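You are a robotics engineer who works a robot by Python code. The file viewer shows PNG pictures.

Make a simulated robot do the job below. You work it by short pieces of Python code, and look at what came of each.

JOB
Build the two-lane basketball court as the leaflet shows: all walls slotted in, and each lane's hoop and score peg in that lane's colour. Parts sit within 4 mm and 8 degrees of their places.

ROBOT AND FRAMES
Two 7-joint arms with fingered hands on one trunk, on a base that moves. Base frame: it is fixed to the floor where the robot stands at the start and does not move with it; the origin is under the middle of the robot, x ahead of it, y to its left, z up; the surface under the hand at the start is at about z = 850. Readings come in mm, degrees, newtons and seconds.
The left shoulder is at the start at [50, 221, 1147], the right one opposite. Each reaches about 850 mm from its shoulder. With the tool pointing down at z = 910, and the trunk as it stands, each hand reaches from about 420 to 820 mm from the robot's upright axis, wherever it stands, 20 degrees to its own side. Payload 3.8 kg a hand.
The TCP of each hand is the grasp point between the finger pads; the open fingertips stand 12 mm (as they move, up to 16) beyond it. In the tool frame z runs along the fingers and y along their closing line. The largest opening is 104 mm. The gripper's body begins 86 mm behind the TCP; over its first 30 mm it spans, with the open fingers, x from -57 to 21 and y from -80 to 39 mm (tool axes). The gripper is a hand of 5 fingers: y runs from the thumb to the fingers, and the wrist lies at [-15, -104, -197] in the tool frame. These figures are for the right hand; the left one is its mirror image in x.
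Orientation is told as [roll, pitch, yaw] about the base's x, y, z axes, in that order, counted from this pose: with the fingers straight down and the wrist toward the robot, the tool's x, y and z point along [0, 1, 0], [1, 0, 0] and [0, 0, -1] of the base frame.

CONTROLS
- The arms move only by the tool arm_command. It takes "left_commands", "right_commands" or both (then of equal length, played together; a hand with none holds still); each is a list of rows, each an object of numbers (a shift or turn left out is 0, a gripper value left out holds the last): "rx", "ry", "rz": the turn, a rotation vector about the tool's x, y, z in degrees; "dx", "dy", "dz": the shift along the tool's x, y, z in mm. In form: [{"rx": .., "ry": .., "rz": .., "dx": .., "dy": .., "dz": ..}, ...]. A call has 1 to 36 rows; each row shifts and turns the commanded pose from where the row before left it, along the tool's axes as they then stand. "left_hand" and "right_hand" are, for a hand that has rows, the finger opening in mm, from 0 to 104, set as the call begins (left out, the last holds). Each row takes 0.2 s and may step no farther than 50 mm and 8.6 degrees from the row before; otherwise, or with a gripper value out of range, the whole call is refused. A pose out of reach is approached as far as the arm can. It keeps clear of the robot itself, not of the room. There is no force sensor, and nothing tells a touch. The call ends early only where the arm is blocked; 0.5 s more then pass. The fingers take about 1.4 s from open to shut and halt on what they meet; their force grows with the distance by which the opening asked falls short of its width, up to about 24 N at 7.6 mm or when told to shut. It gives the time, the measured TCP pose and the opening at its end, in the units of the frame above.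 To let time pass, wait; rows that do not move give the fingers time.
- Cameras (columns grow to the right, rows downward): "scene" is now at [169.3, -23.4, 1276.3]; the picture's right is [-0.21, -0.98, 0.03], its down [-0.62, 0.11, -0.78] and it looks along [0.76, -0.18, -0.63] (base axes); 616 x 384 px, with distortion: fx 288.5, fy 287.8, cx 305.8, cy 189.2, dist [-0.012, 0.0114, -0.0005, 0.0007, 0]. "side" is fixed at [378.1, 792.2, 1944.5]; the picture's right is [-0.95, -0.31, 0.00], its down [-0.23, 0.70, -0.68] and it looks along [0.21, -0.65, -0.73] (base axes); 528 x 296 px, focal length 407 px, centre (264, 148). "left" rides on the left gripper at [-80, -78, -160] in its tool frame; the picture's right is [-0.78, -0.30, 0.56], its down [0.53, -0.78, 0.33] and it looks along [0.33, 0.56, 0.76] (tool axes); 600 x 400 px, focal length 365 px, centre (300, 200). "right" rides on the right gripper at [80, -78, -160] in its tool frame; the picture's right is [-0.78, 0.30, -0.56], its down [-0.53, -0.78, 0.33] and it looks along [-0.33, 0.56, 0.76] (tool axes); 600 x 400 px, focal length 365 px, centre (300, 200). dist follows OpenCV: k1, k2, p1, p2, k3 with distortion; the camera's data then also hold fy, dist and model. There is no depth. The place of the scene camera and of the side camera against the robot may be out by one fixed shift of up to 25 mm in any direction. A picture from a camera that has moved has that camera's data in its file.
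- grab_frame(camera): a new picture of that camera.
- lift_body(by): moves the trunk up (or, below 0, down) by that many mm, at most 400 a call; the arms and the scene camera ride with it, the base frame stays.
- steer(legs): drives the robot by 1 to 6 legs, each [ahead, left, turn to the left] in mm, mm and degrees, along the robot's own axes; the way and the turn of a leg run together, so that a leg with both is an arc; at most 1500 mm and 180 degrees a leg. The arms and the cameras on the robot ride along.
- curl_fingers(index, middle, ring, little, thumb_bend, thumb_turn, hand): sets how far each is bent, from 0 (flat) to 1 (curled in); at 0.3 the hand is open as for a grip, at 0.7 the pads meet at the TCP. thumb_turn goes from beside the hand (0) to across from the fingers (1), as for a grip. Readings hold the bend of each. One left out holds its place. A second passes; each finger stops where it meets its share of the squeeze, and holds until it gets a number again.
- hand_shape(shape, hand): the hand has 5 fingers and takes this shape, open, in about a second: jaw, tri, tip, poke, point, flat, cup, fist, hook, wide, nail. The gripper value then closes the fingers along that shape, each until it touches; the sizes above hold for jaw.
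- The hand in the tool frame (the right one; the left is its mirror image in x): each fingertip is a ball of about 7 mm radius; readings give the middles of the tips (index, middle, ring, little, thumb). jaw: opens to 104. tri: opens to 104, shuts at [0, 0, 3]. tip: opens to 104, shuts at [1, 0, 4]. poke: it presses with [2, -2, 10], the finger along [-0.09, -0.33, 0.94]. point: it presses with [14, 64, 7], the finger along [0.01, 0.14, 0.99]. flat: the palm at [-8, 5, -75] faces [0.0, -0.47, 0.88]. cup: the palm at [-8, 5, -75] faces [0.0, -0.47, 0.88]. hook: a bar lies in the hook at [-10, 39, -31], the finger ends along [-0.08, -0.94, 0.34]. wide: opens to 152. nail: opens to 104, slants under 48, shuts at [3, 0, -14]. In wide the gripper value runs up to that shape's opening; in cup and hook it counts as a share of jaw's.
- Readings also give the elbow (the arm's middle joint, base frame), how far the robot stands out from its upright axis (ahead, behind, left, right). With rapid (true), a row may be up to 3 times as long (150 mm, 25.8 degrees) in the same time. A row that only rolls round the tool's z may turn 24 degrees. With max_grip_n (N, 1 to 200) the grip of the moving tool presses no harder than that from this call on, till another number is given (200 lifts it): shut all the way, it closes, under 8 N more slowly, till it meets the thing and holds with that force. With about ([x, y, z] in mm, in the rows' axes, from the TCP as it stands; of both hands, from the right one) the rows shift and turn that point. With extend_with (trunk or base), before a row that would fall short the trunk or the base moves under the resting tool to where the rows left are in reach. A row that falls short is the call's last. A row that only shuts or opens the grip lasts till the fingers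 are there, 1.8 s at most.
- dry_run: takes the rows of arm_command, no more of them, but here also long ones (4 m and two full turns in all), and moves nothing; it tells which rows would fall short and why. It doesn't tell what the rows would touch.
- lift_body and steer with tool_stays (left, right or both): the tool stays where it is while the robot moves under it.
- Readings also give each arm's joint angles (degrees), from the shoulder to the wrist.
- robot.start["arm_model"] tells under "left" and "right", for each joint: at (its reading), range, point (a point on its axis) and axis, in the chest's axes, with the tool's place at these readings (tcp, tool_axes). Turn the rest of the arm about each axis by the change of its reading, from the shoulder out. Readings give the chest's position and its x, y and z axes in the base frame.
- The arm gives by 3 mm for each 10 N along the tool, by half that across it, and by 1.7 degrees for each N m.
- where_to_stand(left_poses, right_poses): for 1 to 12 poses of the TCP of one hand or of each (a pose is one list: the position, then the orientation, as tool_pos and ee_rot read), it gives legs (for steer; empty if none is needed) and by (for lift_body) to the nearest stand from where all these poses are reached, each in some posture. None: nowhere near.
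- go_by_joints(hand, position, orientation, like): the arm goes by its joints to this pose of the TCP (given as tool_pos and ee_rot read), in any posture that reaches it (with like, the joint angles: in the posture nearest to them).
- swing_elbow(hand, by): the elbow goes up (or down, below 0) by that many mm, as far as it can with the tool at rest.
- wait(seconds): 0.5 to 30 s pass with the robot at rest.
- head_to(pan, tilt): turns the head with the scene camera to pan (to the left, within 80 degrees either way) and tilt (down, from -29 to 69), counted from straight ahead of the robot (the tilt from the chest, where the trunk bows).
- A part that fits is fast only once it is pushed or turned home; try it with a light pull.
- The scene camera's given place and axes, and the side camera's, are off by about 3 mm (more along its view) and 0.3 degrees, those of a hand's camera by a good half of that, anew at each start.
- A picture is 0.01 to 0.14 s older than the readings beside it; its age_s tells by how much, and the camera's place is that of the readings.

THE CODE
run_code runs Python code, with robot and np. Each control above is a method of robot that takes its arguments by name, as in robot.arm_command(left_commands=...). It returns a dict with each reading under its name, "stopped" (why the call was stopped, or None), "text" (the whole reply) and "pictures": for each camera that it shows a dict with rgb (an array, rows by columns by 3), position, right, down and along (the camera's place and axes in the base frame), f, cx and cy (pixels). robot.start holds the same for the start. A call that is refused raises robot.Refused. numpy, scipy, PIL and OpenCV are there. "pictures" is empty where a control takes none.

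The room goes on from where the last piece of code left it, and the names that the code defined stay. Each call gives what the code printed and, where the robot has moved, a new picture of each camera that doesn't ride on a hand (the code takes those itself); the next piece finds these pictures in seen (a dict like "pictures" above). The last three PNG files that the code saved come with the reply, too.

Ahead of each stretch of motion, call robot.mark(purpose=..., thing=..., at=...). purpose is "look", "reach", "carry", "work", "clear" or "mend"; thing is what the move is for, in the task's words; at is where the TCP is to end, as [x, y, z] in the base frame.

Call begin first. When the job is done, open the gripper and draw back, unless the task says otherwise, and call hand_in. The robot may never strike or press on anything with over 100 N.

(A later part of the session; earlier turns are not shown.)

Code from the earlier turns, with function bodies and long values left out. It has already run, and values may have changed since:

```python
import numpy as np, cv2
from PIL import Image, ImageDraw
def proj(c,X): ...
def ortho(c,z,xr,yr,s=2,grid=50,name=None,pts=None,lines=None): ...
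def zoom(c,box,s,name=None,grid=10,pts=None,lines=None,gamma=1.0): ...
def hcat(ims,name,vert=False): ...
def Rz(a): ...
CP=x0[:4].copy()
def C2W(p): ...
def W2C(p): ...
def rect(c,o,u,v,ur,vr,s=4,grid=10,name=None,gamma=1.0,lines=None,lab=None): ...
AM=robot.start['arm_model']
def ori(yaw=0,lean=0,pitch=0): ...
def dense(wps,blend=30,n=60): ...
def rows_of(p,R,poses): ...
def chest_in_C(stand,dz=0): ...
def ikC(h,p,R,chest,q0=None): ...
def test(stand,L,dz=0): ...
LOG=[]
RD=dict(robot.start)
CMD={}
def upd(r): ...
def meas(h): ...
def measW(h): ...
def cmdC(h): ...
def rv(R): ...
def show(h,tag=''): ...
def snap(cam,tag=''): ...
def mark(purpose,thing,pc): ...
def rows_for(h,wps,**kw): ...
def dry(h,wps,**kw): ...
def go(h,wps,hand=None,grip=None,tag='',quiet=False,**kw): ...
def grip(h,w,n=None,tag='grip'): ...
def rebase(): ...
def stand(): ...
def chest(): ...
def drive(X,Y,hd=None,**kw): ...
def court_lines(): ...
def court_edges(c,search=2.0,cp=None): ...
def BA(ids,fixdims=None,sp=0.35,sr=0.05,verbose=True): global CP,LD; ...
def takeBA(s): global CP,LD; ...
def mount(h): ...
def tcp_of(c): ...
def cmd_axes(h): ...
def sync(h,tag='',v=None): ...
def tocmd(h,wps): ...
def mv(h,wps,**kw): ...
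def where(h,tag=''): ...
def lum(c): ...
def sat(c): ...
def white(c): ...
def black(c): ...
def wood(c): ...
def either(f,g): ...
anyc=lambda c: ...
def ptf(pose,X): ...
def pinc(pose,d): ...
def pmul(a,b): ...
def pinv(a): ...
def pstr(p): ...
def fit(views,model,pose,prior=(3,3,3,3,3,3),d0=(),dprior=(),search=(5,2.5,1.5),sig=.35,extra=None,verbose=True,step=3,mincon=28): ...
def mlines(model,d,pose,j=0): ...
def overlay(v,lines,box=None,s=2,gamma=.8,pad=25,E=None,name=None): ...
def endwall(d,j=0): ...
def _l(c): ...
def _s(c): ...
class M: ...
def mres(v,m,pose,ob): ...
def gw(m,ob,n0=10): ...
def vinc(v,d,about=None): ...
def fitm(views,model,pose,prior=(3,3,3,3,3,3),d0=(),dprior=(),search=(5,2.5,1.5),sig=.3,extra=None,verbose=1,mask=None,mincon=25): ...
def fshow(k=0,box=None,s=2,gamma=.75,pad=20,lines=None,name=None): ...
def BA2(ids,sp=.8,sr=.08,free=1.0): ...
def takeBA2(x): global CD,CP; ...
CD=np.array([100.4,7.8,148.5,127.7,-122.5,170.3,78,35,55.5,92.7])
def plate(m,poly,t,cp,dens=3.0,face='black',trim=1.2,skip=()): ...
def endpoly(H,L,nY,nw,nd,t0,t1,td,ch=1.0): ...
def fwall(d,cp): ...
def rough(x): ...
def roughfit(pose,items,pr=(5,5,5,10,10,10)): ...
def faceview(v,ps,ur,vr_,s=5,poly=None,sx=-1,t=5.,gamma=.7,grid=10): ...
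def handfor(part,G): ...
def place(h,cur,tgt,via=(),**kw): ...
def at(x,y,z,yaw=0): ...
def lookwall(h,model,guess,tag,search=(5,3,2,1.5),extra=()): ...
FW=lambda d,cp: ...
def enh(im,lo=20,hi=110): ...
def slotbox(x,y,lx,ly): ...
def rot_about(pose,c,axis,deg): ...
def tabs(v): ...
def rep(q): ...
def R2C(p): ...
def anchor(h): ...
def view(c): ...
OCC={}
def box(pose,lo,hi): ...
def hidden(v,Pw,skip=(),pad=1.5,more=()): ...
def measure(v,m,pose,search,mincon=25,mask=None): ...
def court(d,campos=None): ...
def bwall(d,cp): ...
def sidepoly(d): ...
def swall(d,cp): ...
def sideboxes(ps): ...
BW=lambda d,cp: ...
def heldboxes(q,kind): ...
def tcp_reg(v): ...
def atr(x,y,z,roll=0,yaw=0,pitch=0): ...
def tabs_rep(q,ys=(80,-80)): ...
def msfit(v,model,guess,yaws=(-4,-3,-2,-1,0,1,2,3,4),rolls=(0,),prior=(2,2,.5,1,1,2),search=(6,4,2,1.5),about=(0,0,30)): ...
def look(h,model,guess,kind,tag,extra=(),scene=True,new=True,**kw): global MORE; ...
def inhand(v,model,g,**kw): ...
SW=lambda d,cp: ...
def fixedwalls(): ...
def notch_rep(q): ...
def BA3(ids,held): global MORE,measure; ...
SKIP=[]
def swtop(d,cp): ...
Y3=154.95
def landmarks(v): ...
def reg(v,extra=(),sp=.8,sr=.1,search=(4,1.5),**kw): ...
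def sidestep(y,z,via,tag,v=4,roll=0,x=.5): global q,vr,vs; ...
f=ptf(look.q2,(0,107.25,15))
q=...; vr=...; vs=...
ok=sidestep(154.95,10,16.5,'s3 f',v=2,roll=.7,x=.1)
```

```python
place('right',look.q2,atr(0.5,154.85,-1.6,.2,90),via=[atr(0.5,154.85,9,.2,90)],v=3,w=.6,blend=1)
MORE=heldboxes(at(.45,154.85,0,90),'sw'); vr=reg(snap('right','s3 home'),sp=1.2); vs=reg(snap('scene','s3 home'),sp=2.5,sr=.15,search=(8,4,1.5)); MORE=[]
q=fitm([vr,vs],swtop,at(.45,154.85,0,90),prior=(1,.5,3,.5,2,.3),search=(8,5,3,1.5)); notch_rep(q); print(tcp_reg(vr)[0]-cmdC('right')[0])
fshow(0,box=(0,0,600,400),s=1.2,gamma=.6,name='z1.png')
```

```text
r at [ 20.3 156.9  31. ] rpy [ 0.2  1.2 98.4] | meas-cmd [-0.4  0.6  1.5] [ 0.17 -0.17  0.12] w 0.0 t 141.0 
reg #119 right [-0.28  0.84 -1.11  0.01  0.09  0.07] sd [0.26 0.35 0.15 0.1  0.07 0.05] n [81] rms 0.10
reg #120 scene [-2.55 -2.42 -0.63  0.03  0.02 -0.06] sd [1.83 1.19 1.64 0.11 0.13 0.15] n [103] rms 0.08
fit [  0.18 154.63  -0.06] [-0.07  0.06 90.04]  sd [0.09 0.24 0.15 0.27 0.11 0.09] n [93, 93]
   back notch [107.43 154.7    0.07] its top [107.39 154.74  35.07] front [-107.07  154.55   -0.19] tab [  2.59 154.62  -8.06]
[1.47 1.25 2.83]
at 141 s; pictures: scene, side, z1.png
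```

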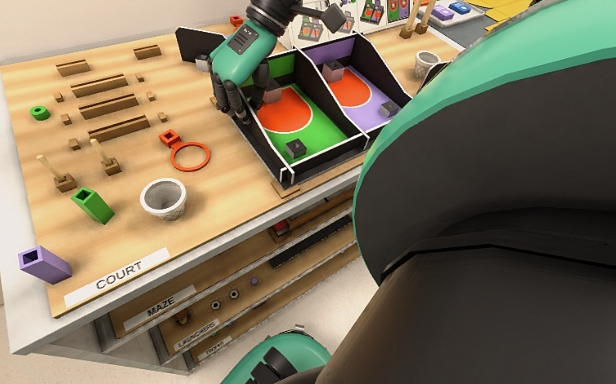

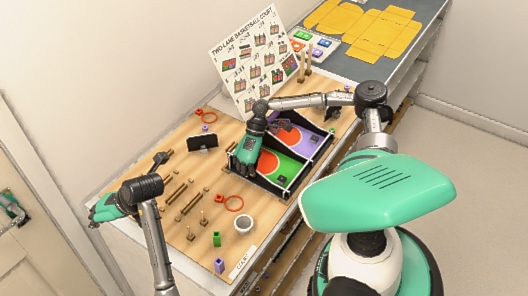

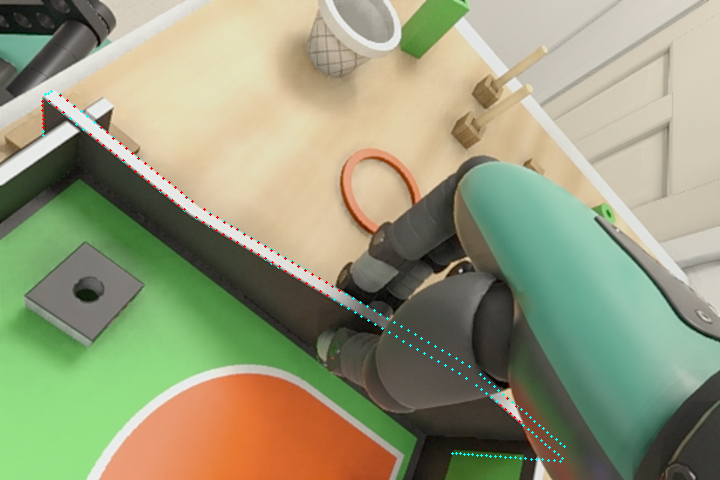

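```python
mark('clear','side wall',(20,155,140))
grip('right',30,tag='open')
OCC['s3']=(len(LOG),sideboxes(at(.45,154.85,0,90)))
p,R=cmdC('right')
go('right',[(p+[0,0,70],R,30),((10,165,165),ori(55))],v=40,w=8)
snap('right','walls done'); snap('scene','walls done')
mark('reach','post',(158,-397,120))
s_=stand(); print(s_,W2C(RD['right_elbow']))
r=upd(robot.steer(legs=[[0,0,float(-s_[2])],[float(-437-s_[0]),float(0-s_[1]),0]])); print(r['stopped'],stand(),RD['stands out'])
upd(robot.head_to(pan=0,tilt=36))
rebase(); anchor('right'); anchor('left'); REGOFF={}
vl=snap('left','S3'); vr=snap('right','S3'); vs=reg(snap('scene','S3'),sp=3,sr=.2,search=(10,6,3,1.5))
hcat([zoom(vl,(0,0,600,400),1.4,None,0,lines=court_lines()),zoom(vr,(0,0,600,400),1.4,None,0)],'z1.png')
```

```text
open r at [ 20.5 156.4  28.9] rpy [ 0.2  1.2 98.5] | meas-cmd [-0.1  0.  -0.6] [ 0.17 -0.17  0.22] w 29.3 t 142.5 
   tips [[6.4, 21.9, 3.4], [-9.9, 22.0, 3.3], [-26.8, 22.2, 0.1], [-43.0, 23.4, -12.2], [-0.3, -23.7, 2.4]] [0.58, 0.59, 0.59, 0.59, 0.58, 1.0]
 r at [  9.5 164.5 165.1] rpy [-0.1 -0.1 54.8] | meas-cmd [-0.5 -0.5  0.1] [ 0.02 -0.14 -0.24] w 30.2 t 145.0 
[-471.53  367.88   15.46] [-287.63 -114.87  251.5 ]
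None [-438.06    4.04    0.06] [669.0, 377.0, 346.0, 578.0]
anchor r at [ -28.6 -323.2  164. ] rpy [-0.2 -0.1 39.4] | meas-cmd [ 0.   1.3 -0.2] [-0.06 -0.08 -0.01] w 30.2 t 150.3 
anchor l at [156.1  63.4 238.2] rpy [-0.   0.1 -0. ] | meas-cmd [ 0.4  0.1 -0.5] [-0.03  0.07  0.01] w 103.7 t 150.3 
reg #125 scene [ 3.04  3.2   0.12 -0.02  0.01  0.05] sd [0.83 0.88 0.62 0.1  0.11 0.07] n [268] rms 0.21
at 150 s; pictures: scene, side, z1.png
```

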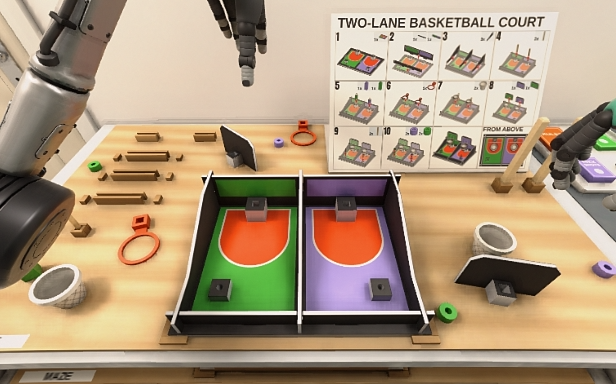

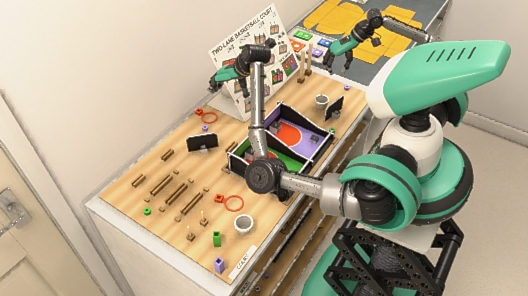

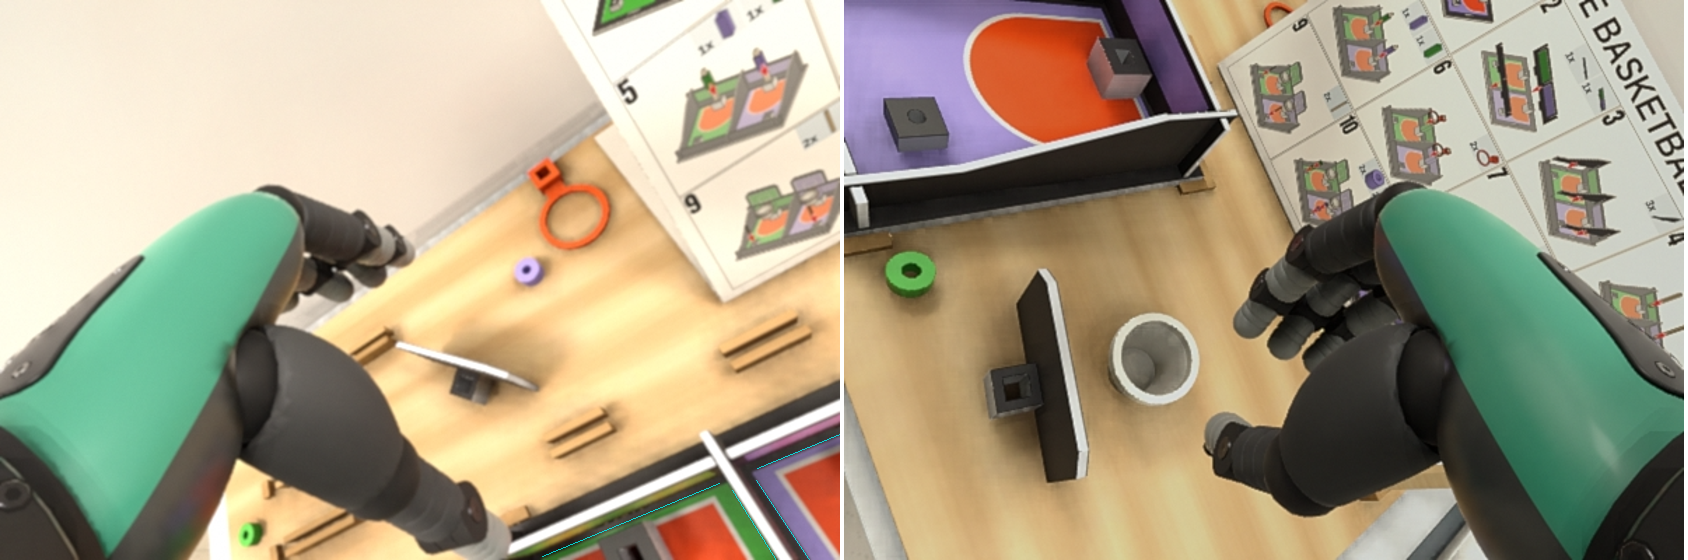

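```python
vr=reg(vr,sp=2); vl=reg(vl,sp=2)
o=np.array([202.5,-56.5,-3.2]); u=np.array([0,-1.,0]); w=np.array([356.8-202.5,0,259]); w/=np.linalg.norm(w)
a=rect(vs,o,u,w,(0,430),(0,300),2.6,0); b=rect(vr,o,u,w,(0,230),(0,200),3.2,0)
hcat([a,b],'z1.png')
zoom(vs,(480,105,580,200),9,'z2.png')
```

```text
reg #124 right [ 2.84  0.74  0.73  0.01 -0.03  0.02] sd [0.64 0.68 0.87 0.08 0.11 0.09] n [56] rms 0.08
reg #123 left [ 0.73  0.19 -3.35  0.01 -0.01 -0.07] sd [0.68 0.66 1.45 0.1  0.1  0.04] n [102] rms 0.08
at 150 s; pictures: z1.png, z2.png
```

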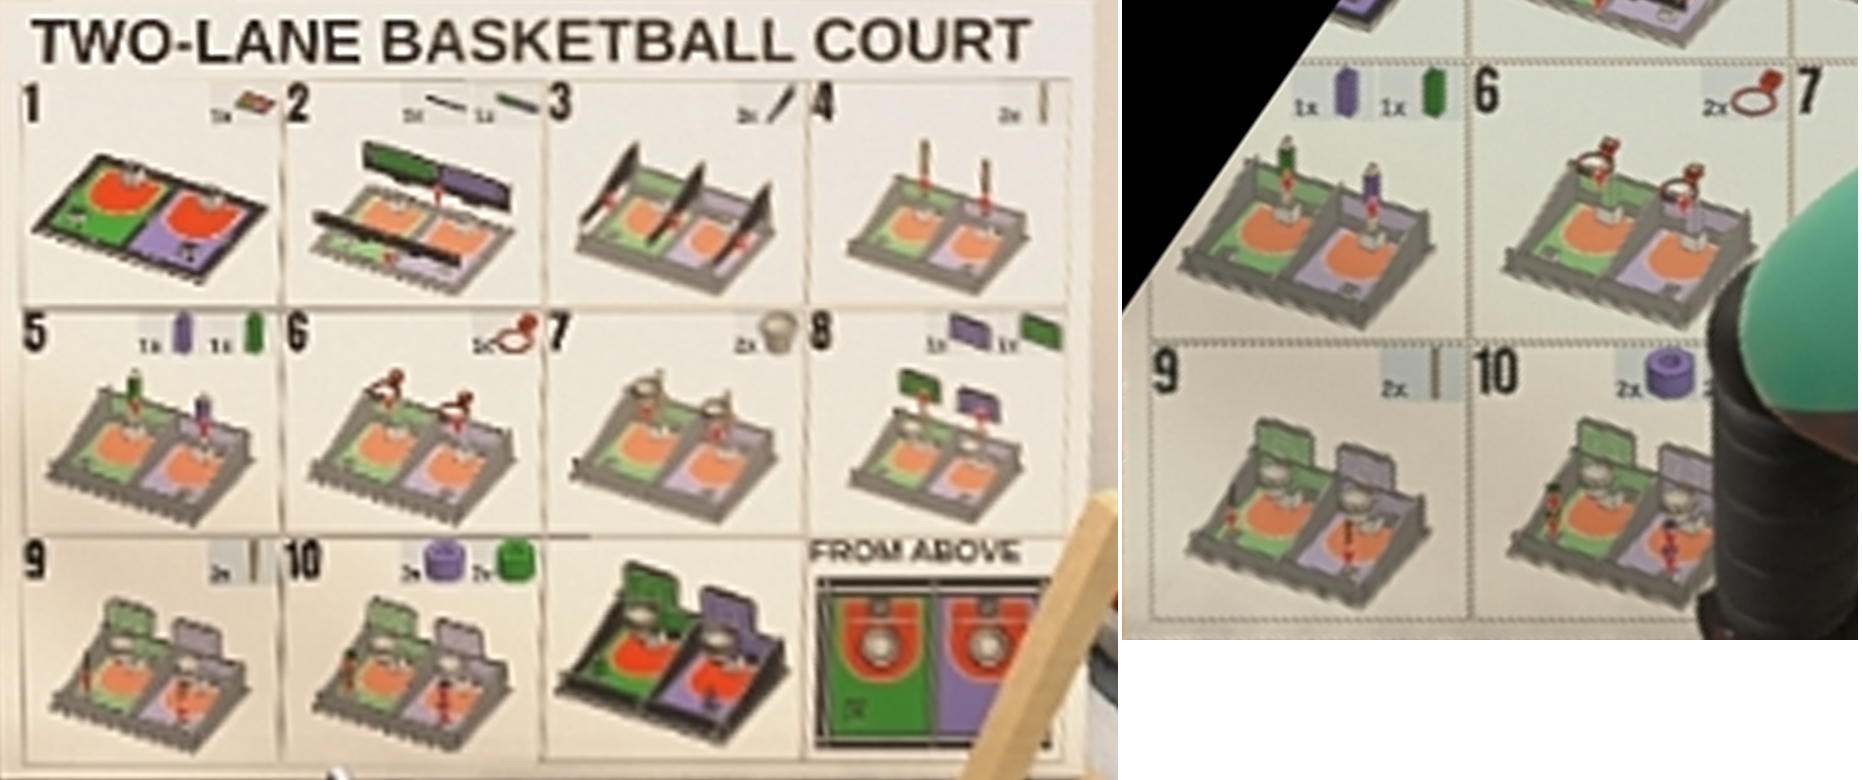

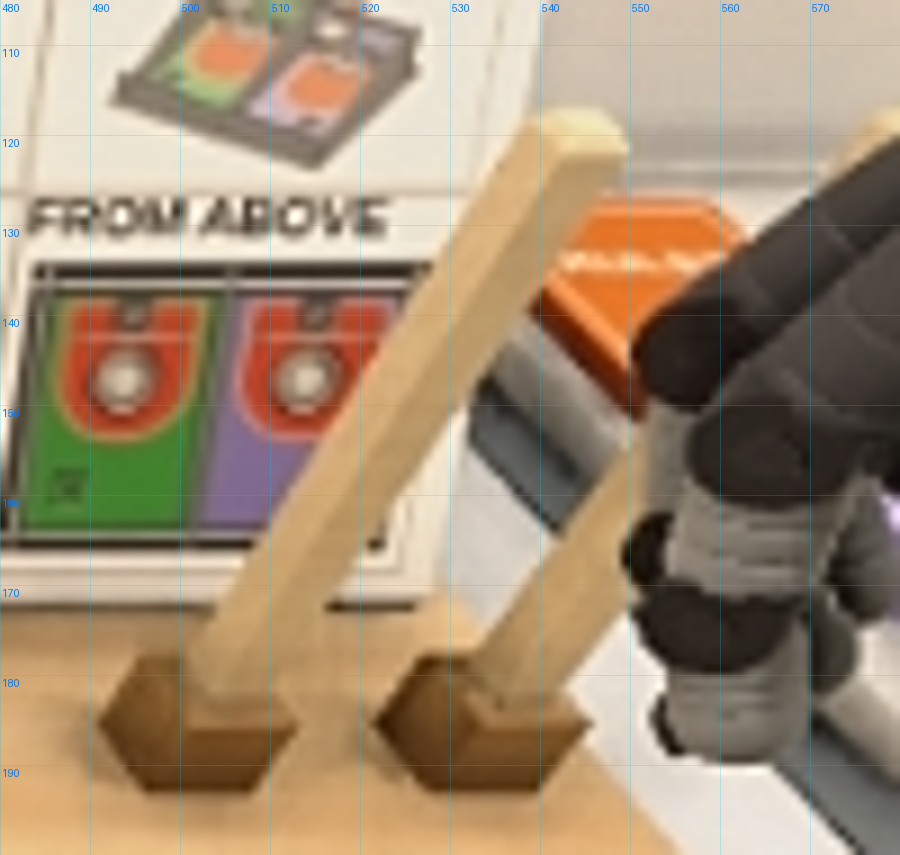

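```python
import inspect,types
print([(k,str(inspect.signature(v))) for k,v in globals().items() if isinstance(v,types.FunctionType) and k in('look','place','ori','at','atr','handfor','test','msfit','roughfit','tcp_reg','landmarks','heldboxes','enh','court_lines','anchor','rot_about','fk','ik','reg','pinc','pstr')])
print(list(OCC.keys()), CD, MORE, SKIP)
print(RD.keys())
vs=snap('scene'); vd=snap('side')
hcat([zoom(vs,(0,0,616,384),1.6,None,0,gamma=.85),zoom(vd,(100,40,500,296),2.4,None,0,gamma=.85)],'a.png',True)
```

```text
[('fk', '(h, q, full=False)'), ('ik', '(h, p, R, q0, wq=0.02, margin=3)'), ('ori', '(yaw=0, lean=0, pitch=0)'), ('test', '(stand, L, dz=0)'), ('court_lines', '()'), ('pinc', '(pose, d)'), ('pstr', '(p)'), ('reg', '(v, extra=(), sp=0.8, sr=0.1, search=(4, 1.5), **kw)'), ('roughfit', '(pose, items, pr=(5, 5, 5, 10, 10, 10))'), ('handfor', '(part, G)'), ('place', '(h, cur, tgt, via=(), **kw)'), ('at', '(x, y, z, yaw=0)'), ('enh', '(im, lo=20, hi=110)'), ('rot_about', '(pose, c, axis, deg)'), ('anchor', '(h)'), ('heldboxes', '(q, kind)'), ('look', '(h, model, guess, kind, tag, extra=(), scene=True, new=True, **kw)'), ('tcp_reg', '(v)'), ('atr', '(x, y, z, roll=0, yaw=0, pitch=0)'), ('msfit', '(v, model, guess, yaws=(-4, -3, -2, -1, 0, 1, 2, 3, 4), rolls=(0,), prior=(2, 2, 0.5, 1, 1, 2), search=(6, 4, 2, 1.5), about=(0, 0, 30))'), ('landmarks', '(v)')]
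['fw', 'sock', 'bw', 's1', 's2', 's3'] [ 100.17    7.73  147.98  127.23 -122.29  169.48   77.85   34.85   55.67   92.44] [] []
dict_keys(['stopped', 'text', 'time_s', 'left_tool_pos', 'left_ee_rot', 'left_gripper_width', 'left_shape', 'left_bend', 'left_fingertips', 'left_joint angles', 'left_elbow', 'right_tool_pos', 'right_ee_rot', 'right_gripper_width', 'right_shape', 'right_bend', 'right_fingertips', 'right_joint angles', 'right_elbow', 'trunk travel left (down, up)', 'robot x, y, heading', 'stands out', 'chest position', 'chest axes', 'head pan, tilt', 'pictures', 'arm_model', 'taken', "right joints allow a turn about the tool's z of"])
at 150 s; pictures: a.png
```

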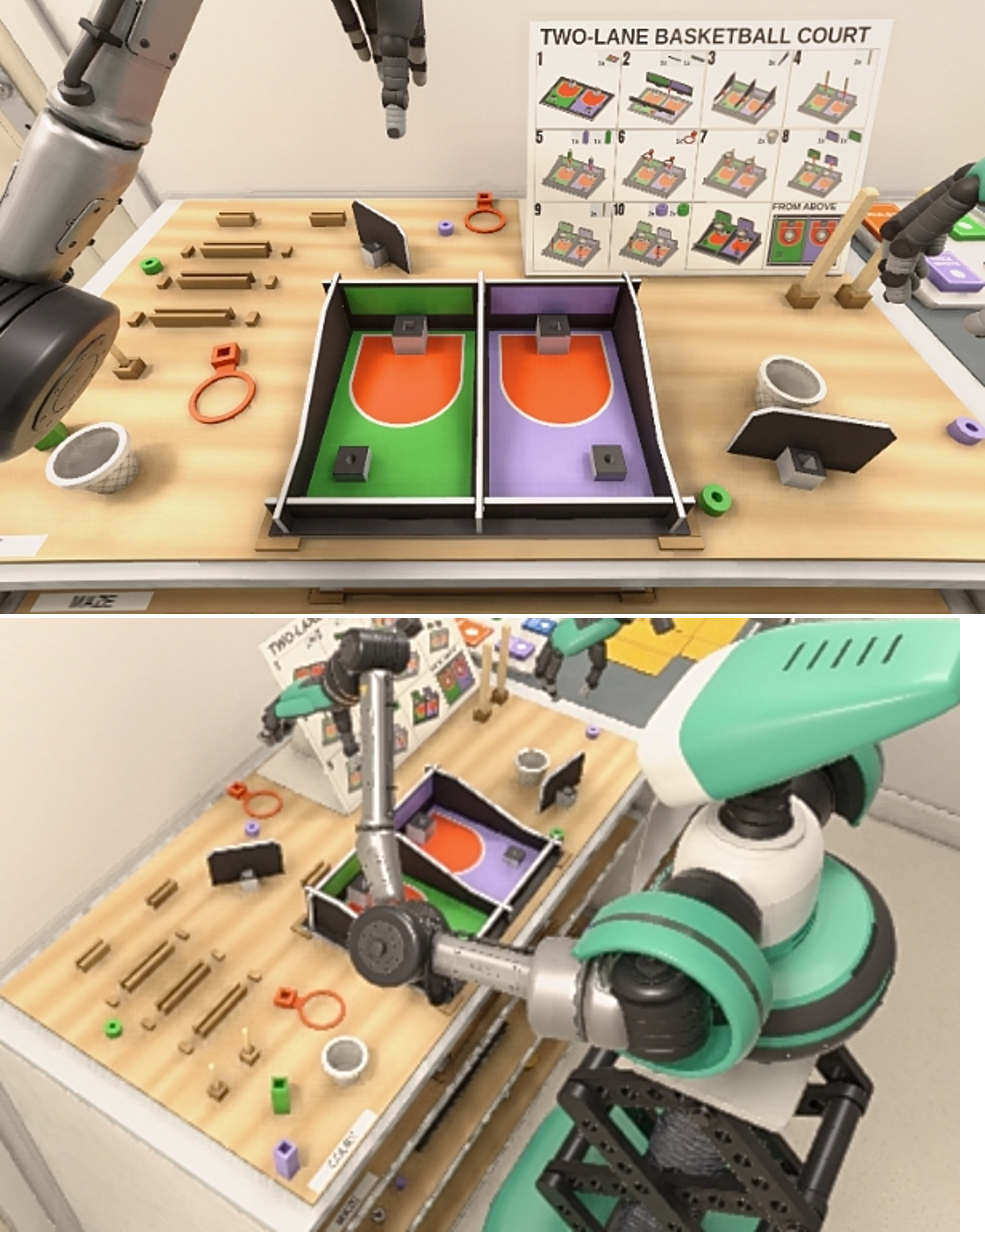

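```python
vl=snap('left'); vr=snap('right')
print(vl['id'],vr['id'],vl['position'].round(1),vr['position'].round(1))
hcat([zoom(vl,(0,0,600,400),1.7,None,0,gamma=.8),zoom(vr,(0,0,600,400),1.7,None,0,gamma=.8)],'a.png',True)
print([(c['id'],c['cam'][0:2],c['tag']) for c in LOG[60:]])
```

```text
128 129 [ 76.4 -17.9 399.9] [-140.1 -311.1  323.5]
[(60, 'ri', 'w'), (61, 'ri', 'w'), (62, 'ri', 'w'), (63, 'ri', 'w'), (64, 'ri', 'w'), (65, 'ri', 'w'), (66, 'ri', 'bw near3'), (67, 'sc', 'bw near3'), (68, 'ri', 'bw near4'), (69, 'sc', 'bw near4'), (70, 'ri', 'bw near5'), (71, 'sc', 'bw near5'), (72, 'ri', 'bw in1'), (73, 'sc', 'bw in1'), (74, 'ri', 'bw in2'), (75, 'sc', 'bw in2'), (76, 'ri', 'bw home'), (77, 'sc', 'bw home'), (78, 'sc', 'bw done'), (79, 'ri', 's1 hover'), (80, 'ri', 's1 lifted'), (81, 'ri', 's1 over'), (82, 'sc', 's1 over'), (83, 'ri', 's1 near'), (84, 'sc', 's1 near'), (85, 'ri', 's1 mid'), (86, 'sc', 's1 mid'), (87, 'ri', 's1 low'), (88, 'sc', 's1 low'), (89, 'ri', 's1 home'), (90, 'sc', 's1 home'), (91, 'ri', 's2 hover'), (92, 'ri', 's2 over'), (93, 'sc', 's2 over'), (94, 'ri', 's2 a'), (95, 'sc', 's2 a'), (96, 'ri', 's2 b'), (97, 'sc', 's2 b'), (98, 'ri', 's2 c'), (99, 'sc', 's2 c'), (100, 'ri', 's2 d'), (101, 'sc', 's2 d'), (102, 'ri', 's2 home'), (103, 'sc', 's2 home'), (104, 'ri', 's3 hover'), (105, 'ri', 's3 over'), (106, 'sc', 's3 over'), (107, 'ri', 's3 a'), (108, 'sc', 's3 a'), (109, 'ri', 's3 b'), (110, 'sc', 's3 b'), (111, 'ri', 's3 c'), (112, 'sc', 's3 c'), (113, 'ri', 's3 d'), (114, 'sc', 's3 d'), (115, 'ri', 's3 e'), (116, 'sc', 's3 e'), (117, 'ri', 's3 f'), (118, 'sc', 's3 f'), (119, 'ri', 's3 home'), (120, 'sc', 's3 home'), (121, 'ri', 'walls done'), (122, 'sc', 'walls done'), (123, 'le', 'S3'), (124, 'ri', 'S3'), (125, 'sc', 'S3'), (126, 'sc',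 ''), (127, 'si', ''), (128, 'le', ''), (129, 'ri', '')]
at 150 s; pictures: a.png
```

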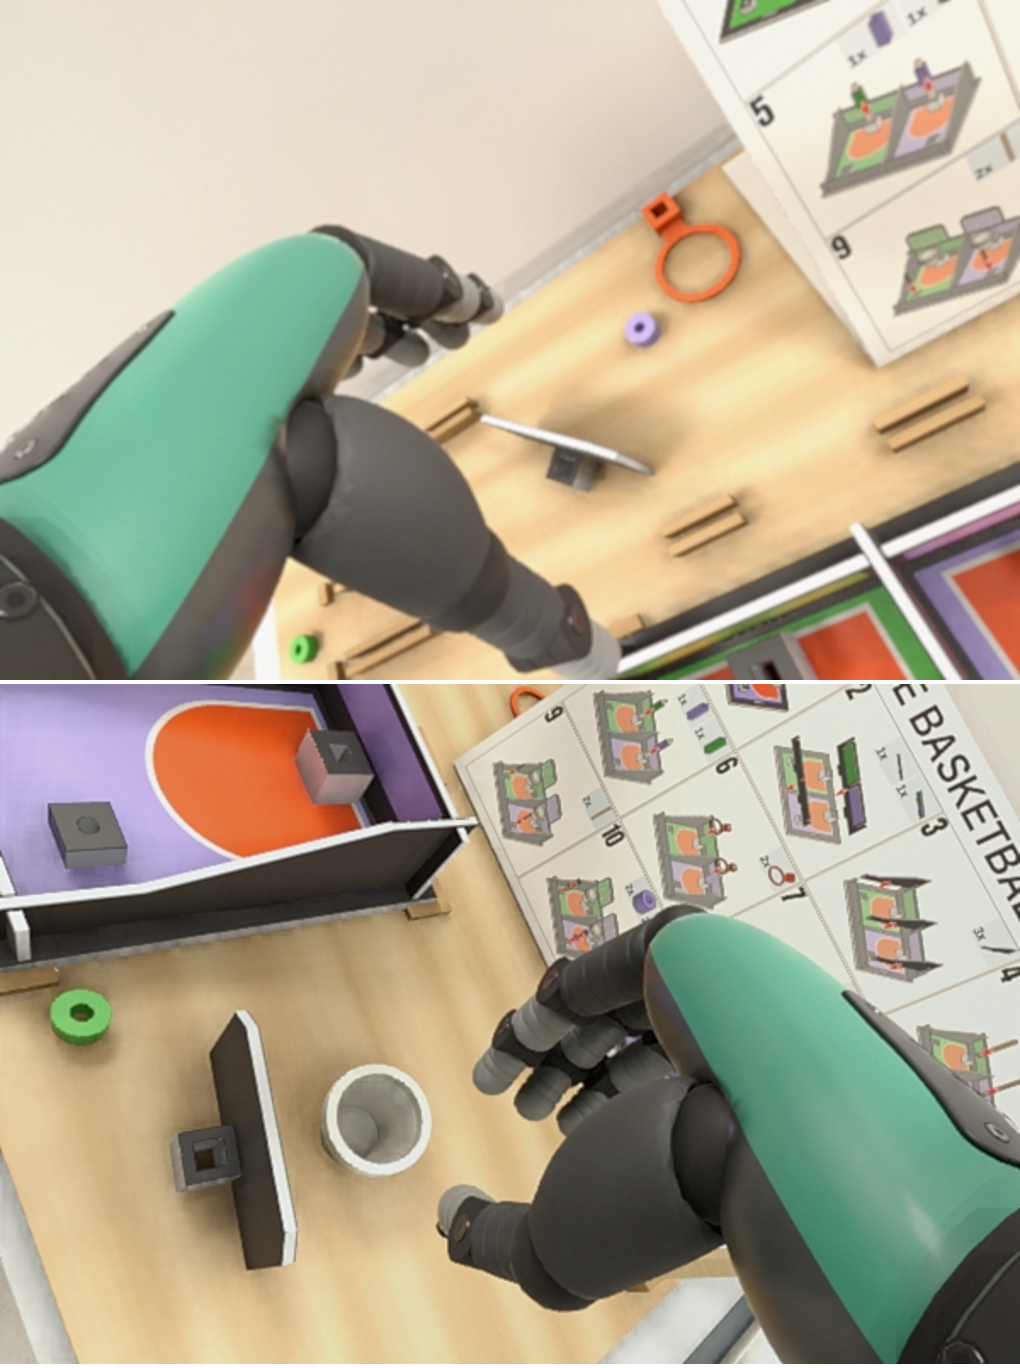

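```python
def visible(v,P,m=25):
    uv=proj(v,P)[0]; H,W=v['rgb'].shape[:2]
    return m<uv[0]<W-m and m<uv[1]<H-m and (np.array(P)-v['position'])@v['along']>30
RG={}
def rg(i):
    if i not in RG: RG[i]=reg(view(i),verbose=False,sp=2.0,sr=.15,search=(8,4,1.5))
    return RG[i]
ids=[c['id'] for c in LOG if c['cam'] in('left','right')]
for nm,P in(('gs',(81.3,78,30)),('ps',(81.3,-78,30))):
    c=[(np.linalg.norm(view(i)['position']-P),i) for i in ids if visible(view(i),P)]
    c.sort(); print(nm,[(i,int(d)) for d,i in c])
    ims=[]; last=[]
    for d,i in c:
        p=view(i)['position']
        if any(np.linalg.norm(p-q)<12 for q in last): continue
        last.append(p)
        im=ortho(rg(i),30,(P[0]-22,P[0]+22),(P[1]-22,P[1]+22),4.5,0); im=enh(im,20,150); ImageDraw.Draw(im).text((2,2),str(i),fill=(255,0,0)); ims.append(im)
        if len(ims)==15: break
    hcat([hcat(ims[k:k+5],None) for k in range(0,len(ims),5)],nm+'.png',True)
```

```text
gs [(76, 174), (74, 177), (72, 179), (68, 182), (70, 183), (66, 184), (63, 184), (64, 184), (65, 184), (55, 185), (61, 187), (57, 187), (59, 187), (60, 187), (62, 187), (53, 188), (102, 263), (100, 274), (96, 286), (98, 287), (94, 309), (92, 315), (40, 316), (38, 317), (42, 317), (32, 318), (34, 318), (30, 319), (36, 319), (26, 320), (28, 320), (24, 322), (22, 323), (20, 324), (18, 325), (16, 325), (44, 343), (89, 380), (87, 388), (85, 397), (83, 416), (81, 418), (0, 432), (5, 521)]
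ps [(89, 263), (87, 274), (85, 286), (83, 313), (81, 316), (40, 354), (38, 355), (42, 355), (34, 356), (36, 357), (30, 358), (26, 359), (28, 359), (32, 359), (22, 360), (24, 361), (20, 361), (18, 361), (16, 365), (44, 379), (124, 435), (129, 435), (5, 490), (1, 528)]
at 150 s; pictures: gs.png, ps.png
```

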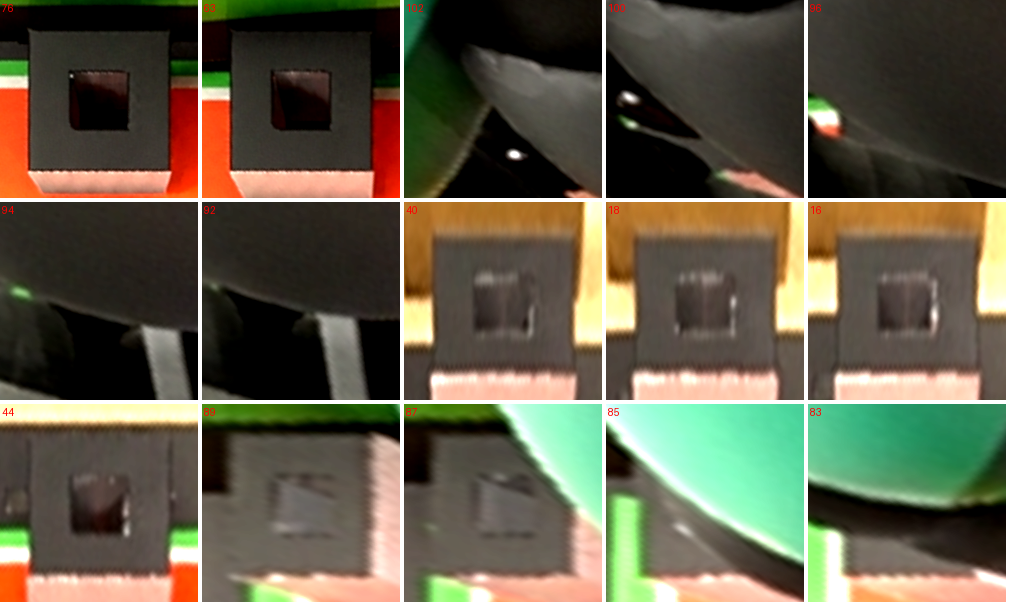

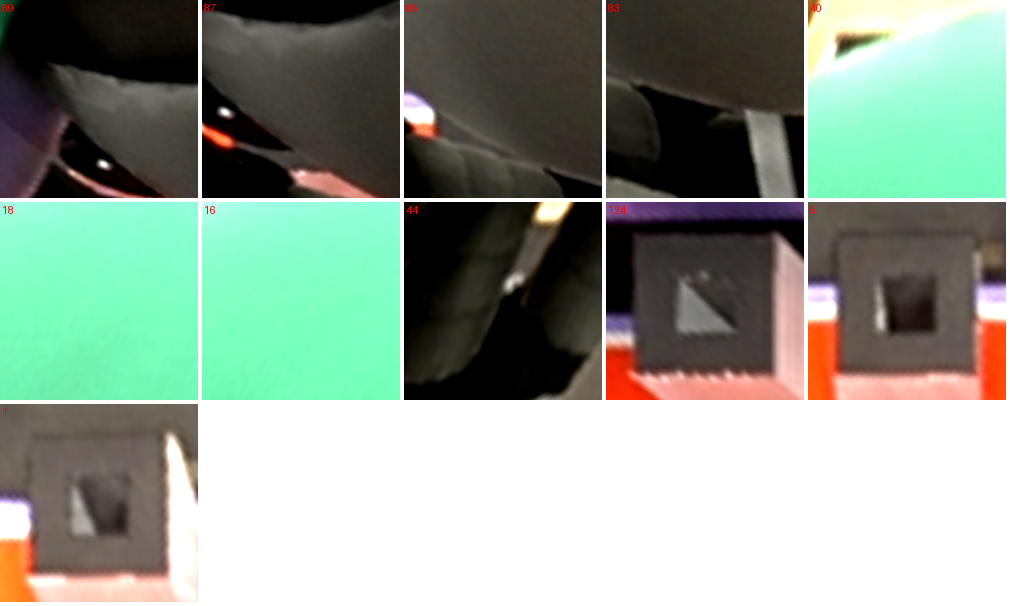

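```python
P=(156,-427,60)
c=[(int(np.linalg.norm(view(c['id'])['position']-P)),c['id'],c['cam']) for c in LOG if visible(view(c['id']),P,10)]
c.sort(); print(c[:30])
ims=[]
for d,i,cam in c[:4]+[(0,126,'')]:
    v=view(i); uv=proj(v,[(158,-397,-9),(154,-457,-9),(158,-397,150),(154,-457,150)])
    b=(max(0,uv[:,0].min()-25),max(0,uv[:,1].min()-20),min(v['rgb'].shape[1],uv[:,0].max()+25),min(v['rgb'].shape[0],uv[:,1].max()+20))
    s=min(4,420/(b[2]-b[0]),420/(b[3]-b[1])); im=zoom(v,b,s,None,0); ImageDraw.Draw(im).text((2,2),str(i),fill=(255,0,0)); ims.append(im)
hcat([hcat(ims[:3],None),hcat(ims[3:],None)],'a.png',True)
```

```text
[(412, 124, 'right'), (412, 129, 'right'), (581, 1, 'right'), (601, 5, 'right'), (635, 44, 'right'), (674, 125, 'scene'), (674, 126, 'scene'), (822, 2, 'scene'), (843, 17, 'scene'), (843, 19, 'scene'), (843, 21, 'scene'), (843, 29, 'scene'), (843, 33, 'scene'), (843, 35, 'scene'), (843, 37, 'scene'), (843, 39, 'scene'), (843, 43, 'scene'), (844, 6, 'scene'), (844, 9, 'scene'), (844, 15, 'scene'), (844, 23, 'scene'), (844, 25, 'scene'), (844, 27, 'scene'), (844, 31, 'scene'), (844, 41, 'scene'), (844, 45, 'scene'), (1737, 3, 'side'), (1737, 7, 'side'), (1737, 127, 'side')]
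at 150 s; pictures: a.png
```

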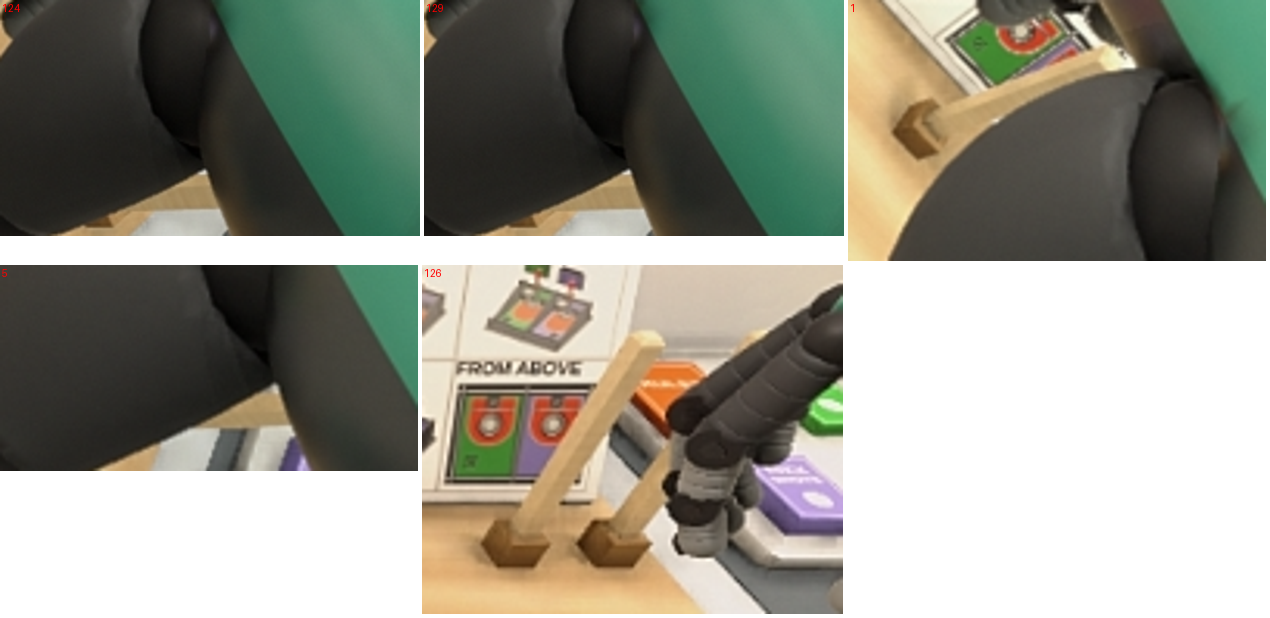

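```python
def go2(wl,wr,hl=None,hr=None,grip=None,kl={},kr={},tag=''):
    rl,pl=rows_for('left',wl,**kl); rr,pr=rows_for('right',wr,**kr); n=max(len(rl),len(rr)); assert n<=36,n
    rl+=[dict(dx=0.)]*(n-len(rl)); rr+=[dict(dx=0.)]*(n-len(rr))
    a=dict(left_commands=rl,right_commands=rr)
    if hl is not None: a['left_hand']=float(hl)
    if hr is not None: a['right_hand']=float(hr)
    if grip is not None: a['max_grip_n']=grip
    r=upd(robot.arm_command(**a))
    for h,ps in(('left',pl),('right',pr)): CMD[h]=(C2W(ps[-1][0]),Rz(CP[3])@ps[-1][1]); show(h,tag)
    if r['stopped']: print('STOPPED',r['text'][:600])
    return r
print(cmdC('left')[0],cmdC('right')[0])
wl=[(np.array([60,260,200.]),ori(18),60),(np.array([-31,411,110.]),ori(30))]
wr=[(np.array([70,-400,190.]),ori(14),50),(np.array([151,-457,180.]),ori(0))]
dry('left',wl); dry('right',wr)
print(RD['left_joint angles'],RD['right_joint angles'])
print(AM['left']['range'],AM['right']['range'])
```

```text
[155.69  63.38 238.75] [ -28.57 -324.48  164.17]
13 rows: every row is in reach
9 rows: every row is in reach
[79.7, 10.2, -35.5, 87.9, 28.6, -110.4, 37.0] [-33.7, 80.9, 61.0, 122.7, 102.7, -73.3, -13.0]
[[-66.0, 170.0], [-23.0, 147.0], [-147.0, 147.0], [2.0, 144.0], [-164.0, 164.0], [-115.0, 115.0], [-172.0, 172.0]] [[-66.0, 170.0], [-23.0, 147.0], [-147.0, 147.0], [2.0, 144.0], [-164.0, 164.0], [-115.0, 115.0], [-172.0, 172.0]]
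at 150 s; pictures: scene, side
```

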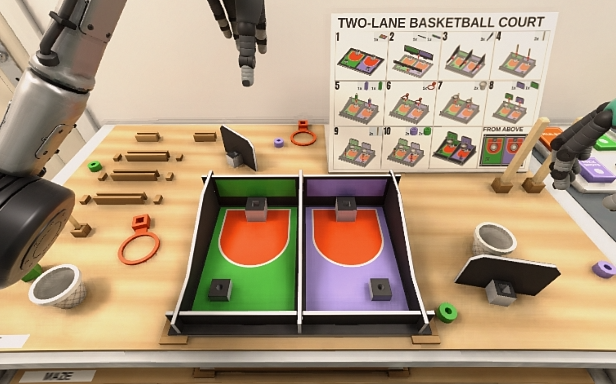

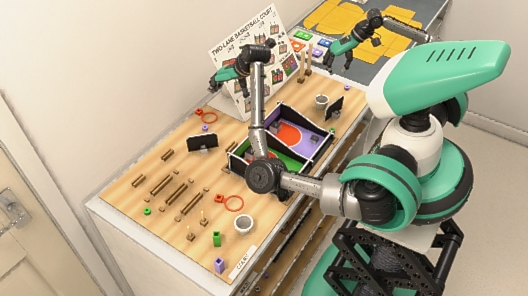

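```python
print(W2C(RD['left_elbow']).round(0),W2C(RD['right_elbow']).round(0))
rows,_=rows_for('left',wl); r=robot.dry_run(left_commands=rows); print(r['text'][:1500])
for c in LOG[::6]:
    print(c['id'],W2C(c['rd']['left_elbow']).round(0),W2C(c['rd']['right_elbow']).round(0), W2C(c['rd']['right_tool_pos']).round(0))
```

```text
[-105.  259.  207.] [-391. -512.  249.]
every row is in reach
left fingertips at the last pose, as now bent (base frame): [[760.0, 254.0, 978.0], [756.0, 271.0, 977.0], [753.0, 288.0, 981.0], [746.0, 301.0, 1000.0], [645.0, 231.0, 979.0]]
0 [-393.  324.  209.] [-335. -426.  236.] [ -98. -256.  305.]
6 [-342.  425.  209.] [-285. -326.  236.] [ -47. -156.  306.]
12 [-339.  426.  210.] [-215. -159.  165.] [167.  28.  20.]
18 [-341.  424.  208.] [-316. -320.  152.] [-107.   18.   31.]
24 [-337.  424.  210.] [-318. -315.  145.] [-109.   19.   28.]
30 [-340.  425.  207.] [-317. -315.  146.] [-107.   19.   25.]
36 [-340.  425.  208.] [-320. -317.  148.] [-107.   20.   25.]
42 [-337.  424.  207.] [-323. -319.  143.] [-107.   19.   20.]
48 [-217.  708.  208.] [-151.    4.  164.] [ 60. 294. 130.]
54 [-222.  706.  210.] [-303. -108.  352.] [107.  -1.  46.]
60 [-222.  706.  210.] [-302. -107.  348.] [107.  -2.  43.]
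66 [-222.  706.  210.] [-292. -107.  345.] [107.   1.  43.]
72 [-222.  706.  210.] [-290. -109.  339.] [108.  -1.  40.]
78 [-216.  705.  207.] [-131.   43.  147.] [123. 324.  87.]
84 [-217.  706.  208.] [-224.  -85.  325.] [  20. -154.  106.]
90 [-217.  706.  208.] [-209.  -79.  303.] [  21. -155.   33.]
96 [-219.  706.  206.] [-271. -109.  255.] [21. -1. 69.]
102 [-217.  704.  205.] [-268. -108.  262.] [21. -0. 32.]
108 [-218.  703.  207.] [-243.  -98.  288.] [ 20. 156.  97.]
114 [-218.  703.  207.] [-237.  -94.  288.] [ 20. 157.  64.]
120 [-218.  703.  207.] [-235.  -93.  285.] [ 20. 157.  31.]
126 [-105.  259.  207.] [-391. -512.  249.] [ -29. -323.  164.]
at 150 s; pictures: scene, side
```

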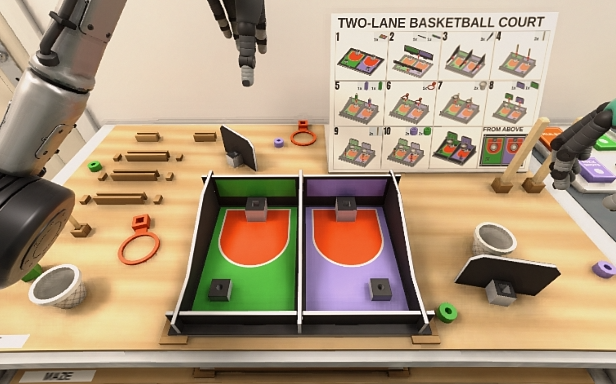

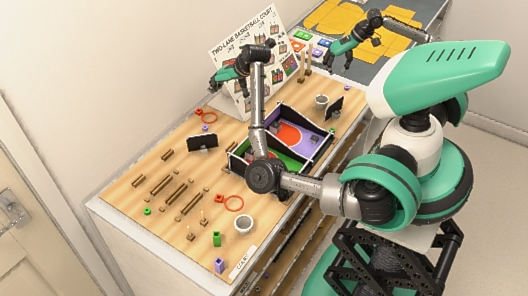

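```python
mark('reach','hoop post',(151,-457,180))
go2(wl,wr,hl=46,hr=44)
vr=snap('right','post2 hover'); vl=snap('left','gsleeve hover'); vs=snap('scene')
print(W2C(RD['left_elbow']).round(0),W2C(RD['right_elbow']).round(0))
hcat([zoom(vl,(0,0,600,400),1.7,None,0,gamma=.8),zoom(vr,(0,0,600,400),1.7,None,0,gamma=.8)],'a.png',True)
```

```text
l at [-30.1 408.7 109.9] rpy [-0.3 -0.1 30.3] | meas-cmd [ 0.9 -2.3 -0.1] [-0.21 -0.24  0.26] w 46.6 t 153.4 
 r at [ 149.9 -456.7  181.1] rpy [ 0.3 -0.3 -0.2] | meas-cmd [-1.1  0.3  1.1] [ 0.3  -0.3  -0.24] w 43.8 t 153.4 
[-429.  507.  331.] [-282. -483.  340.]
at 153 s; pictures: scene, side, a.png
```

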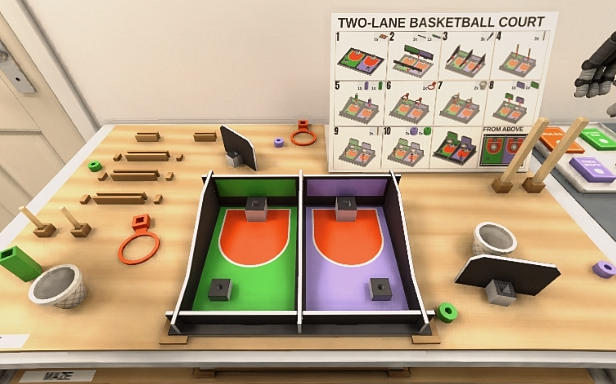

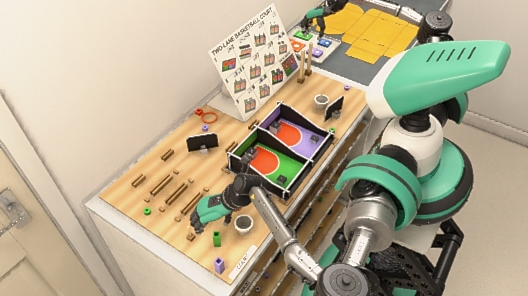

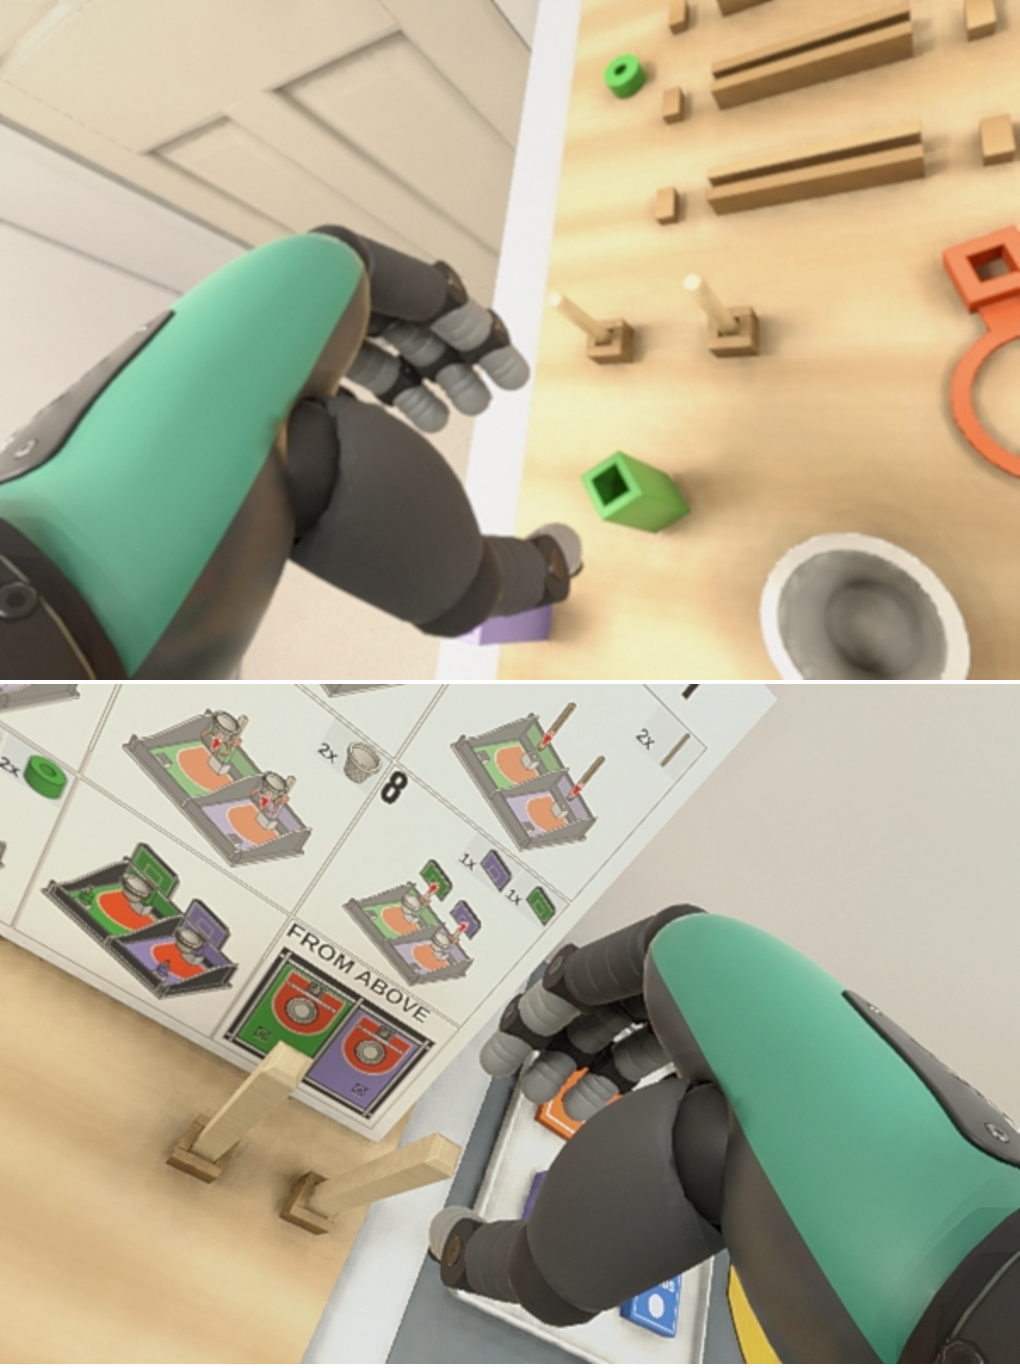

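```python
vsr=reg(vs,sp=3,sr=.2,search=(8,4,1.5))
a=zoom(vr,(85,195,290,335),5,None,10,gamma=1.0)
b=zoom(vsr,(485,105,600,200),6,None,10)
hcat([a,b],'a.png',True)
```

```text
reg #132 scene [ 2.88  3.02 -0.01 -0.01 -0.01  0.07] sd [0.84 0.88 0.62 0.1  0.11 0.07] n [260] rms 0.22
at 153 s; pictures: a.png
```

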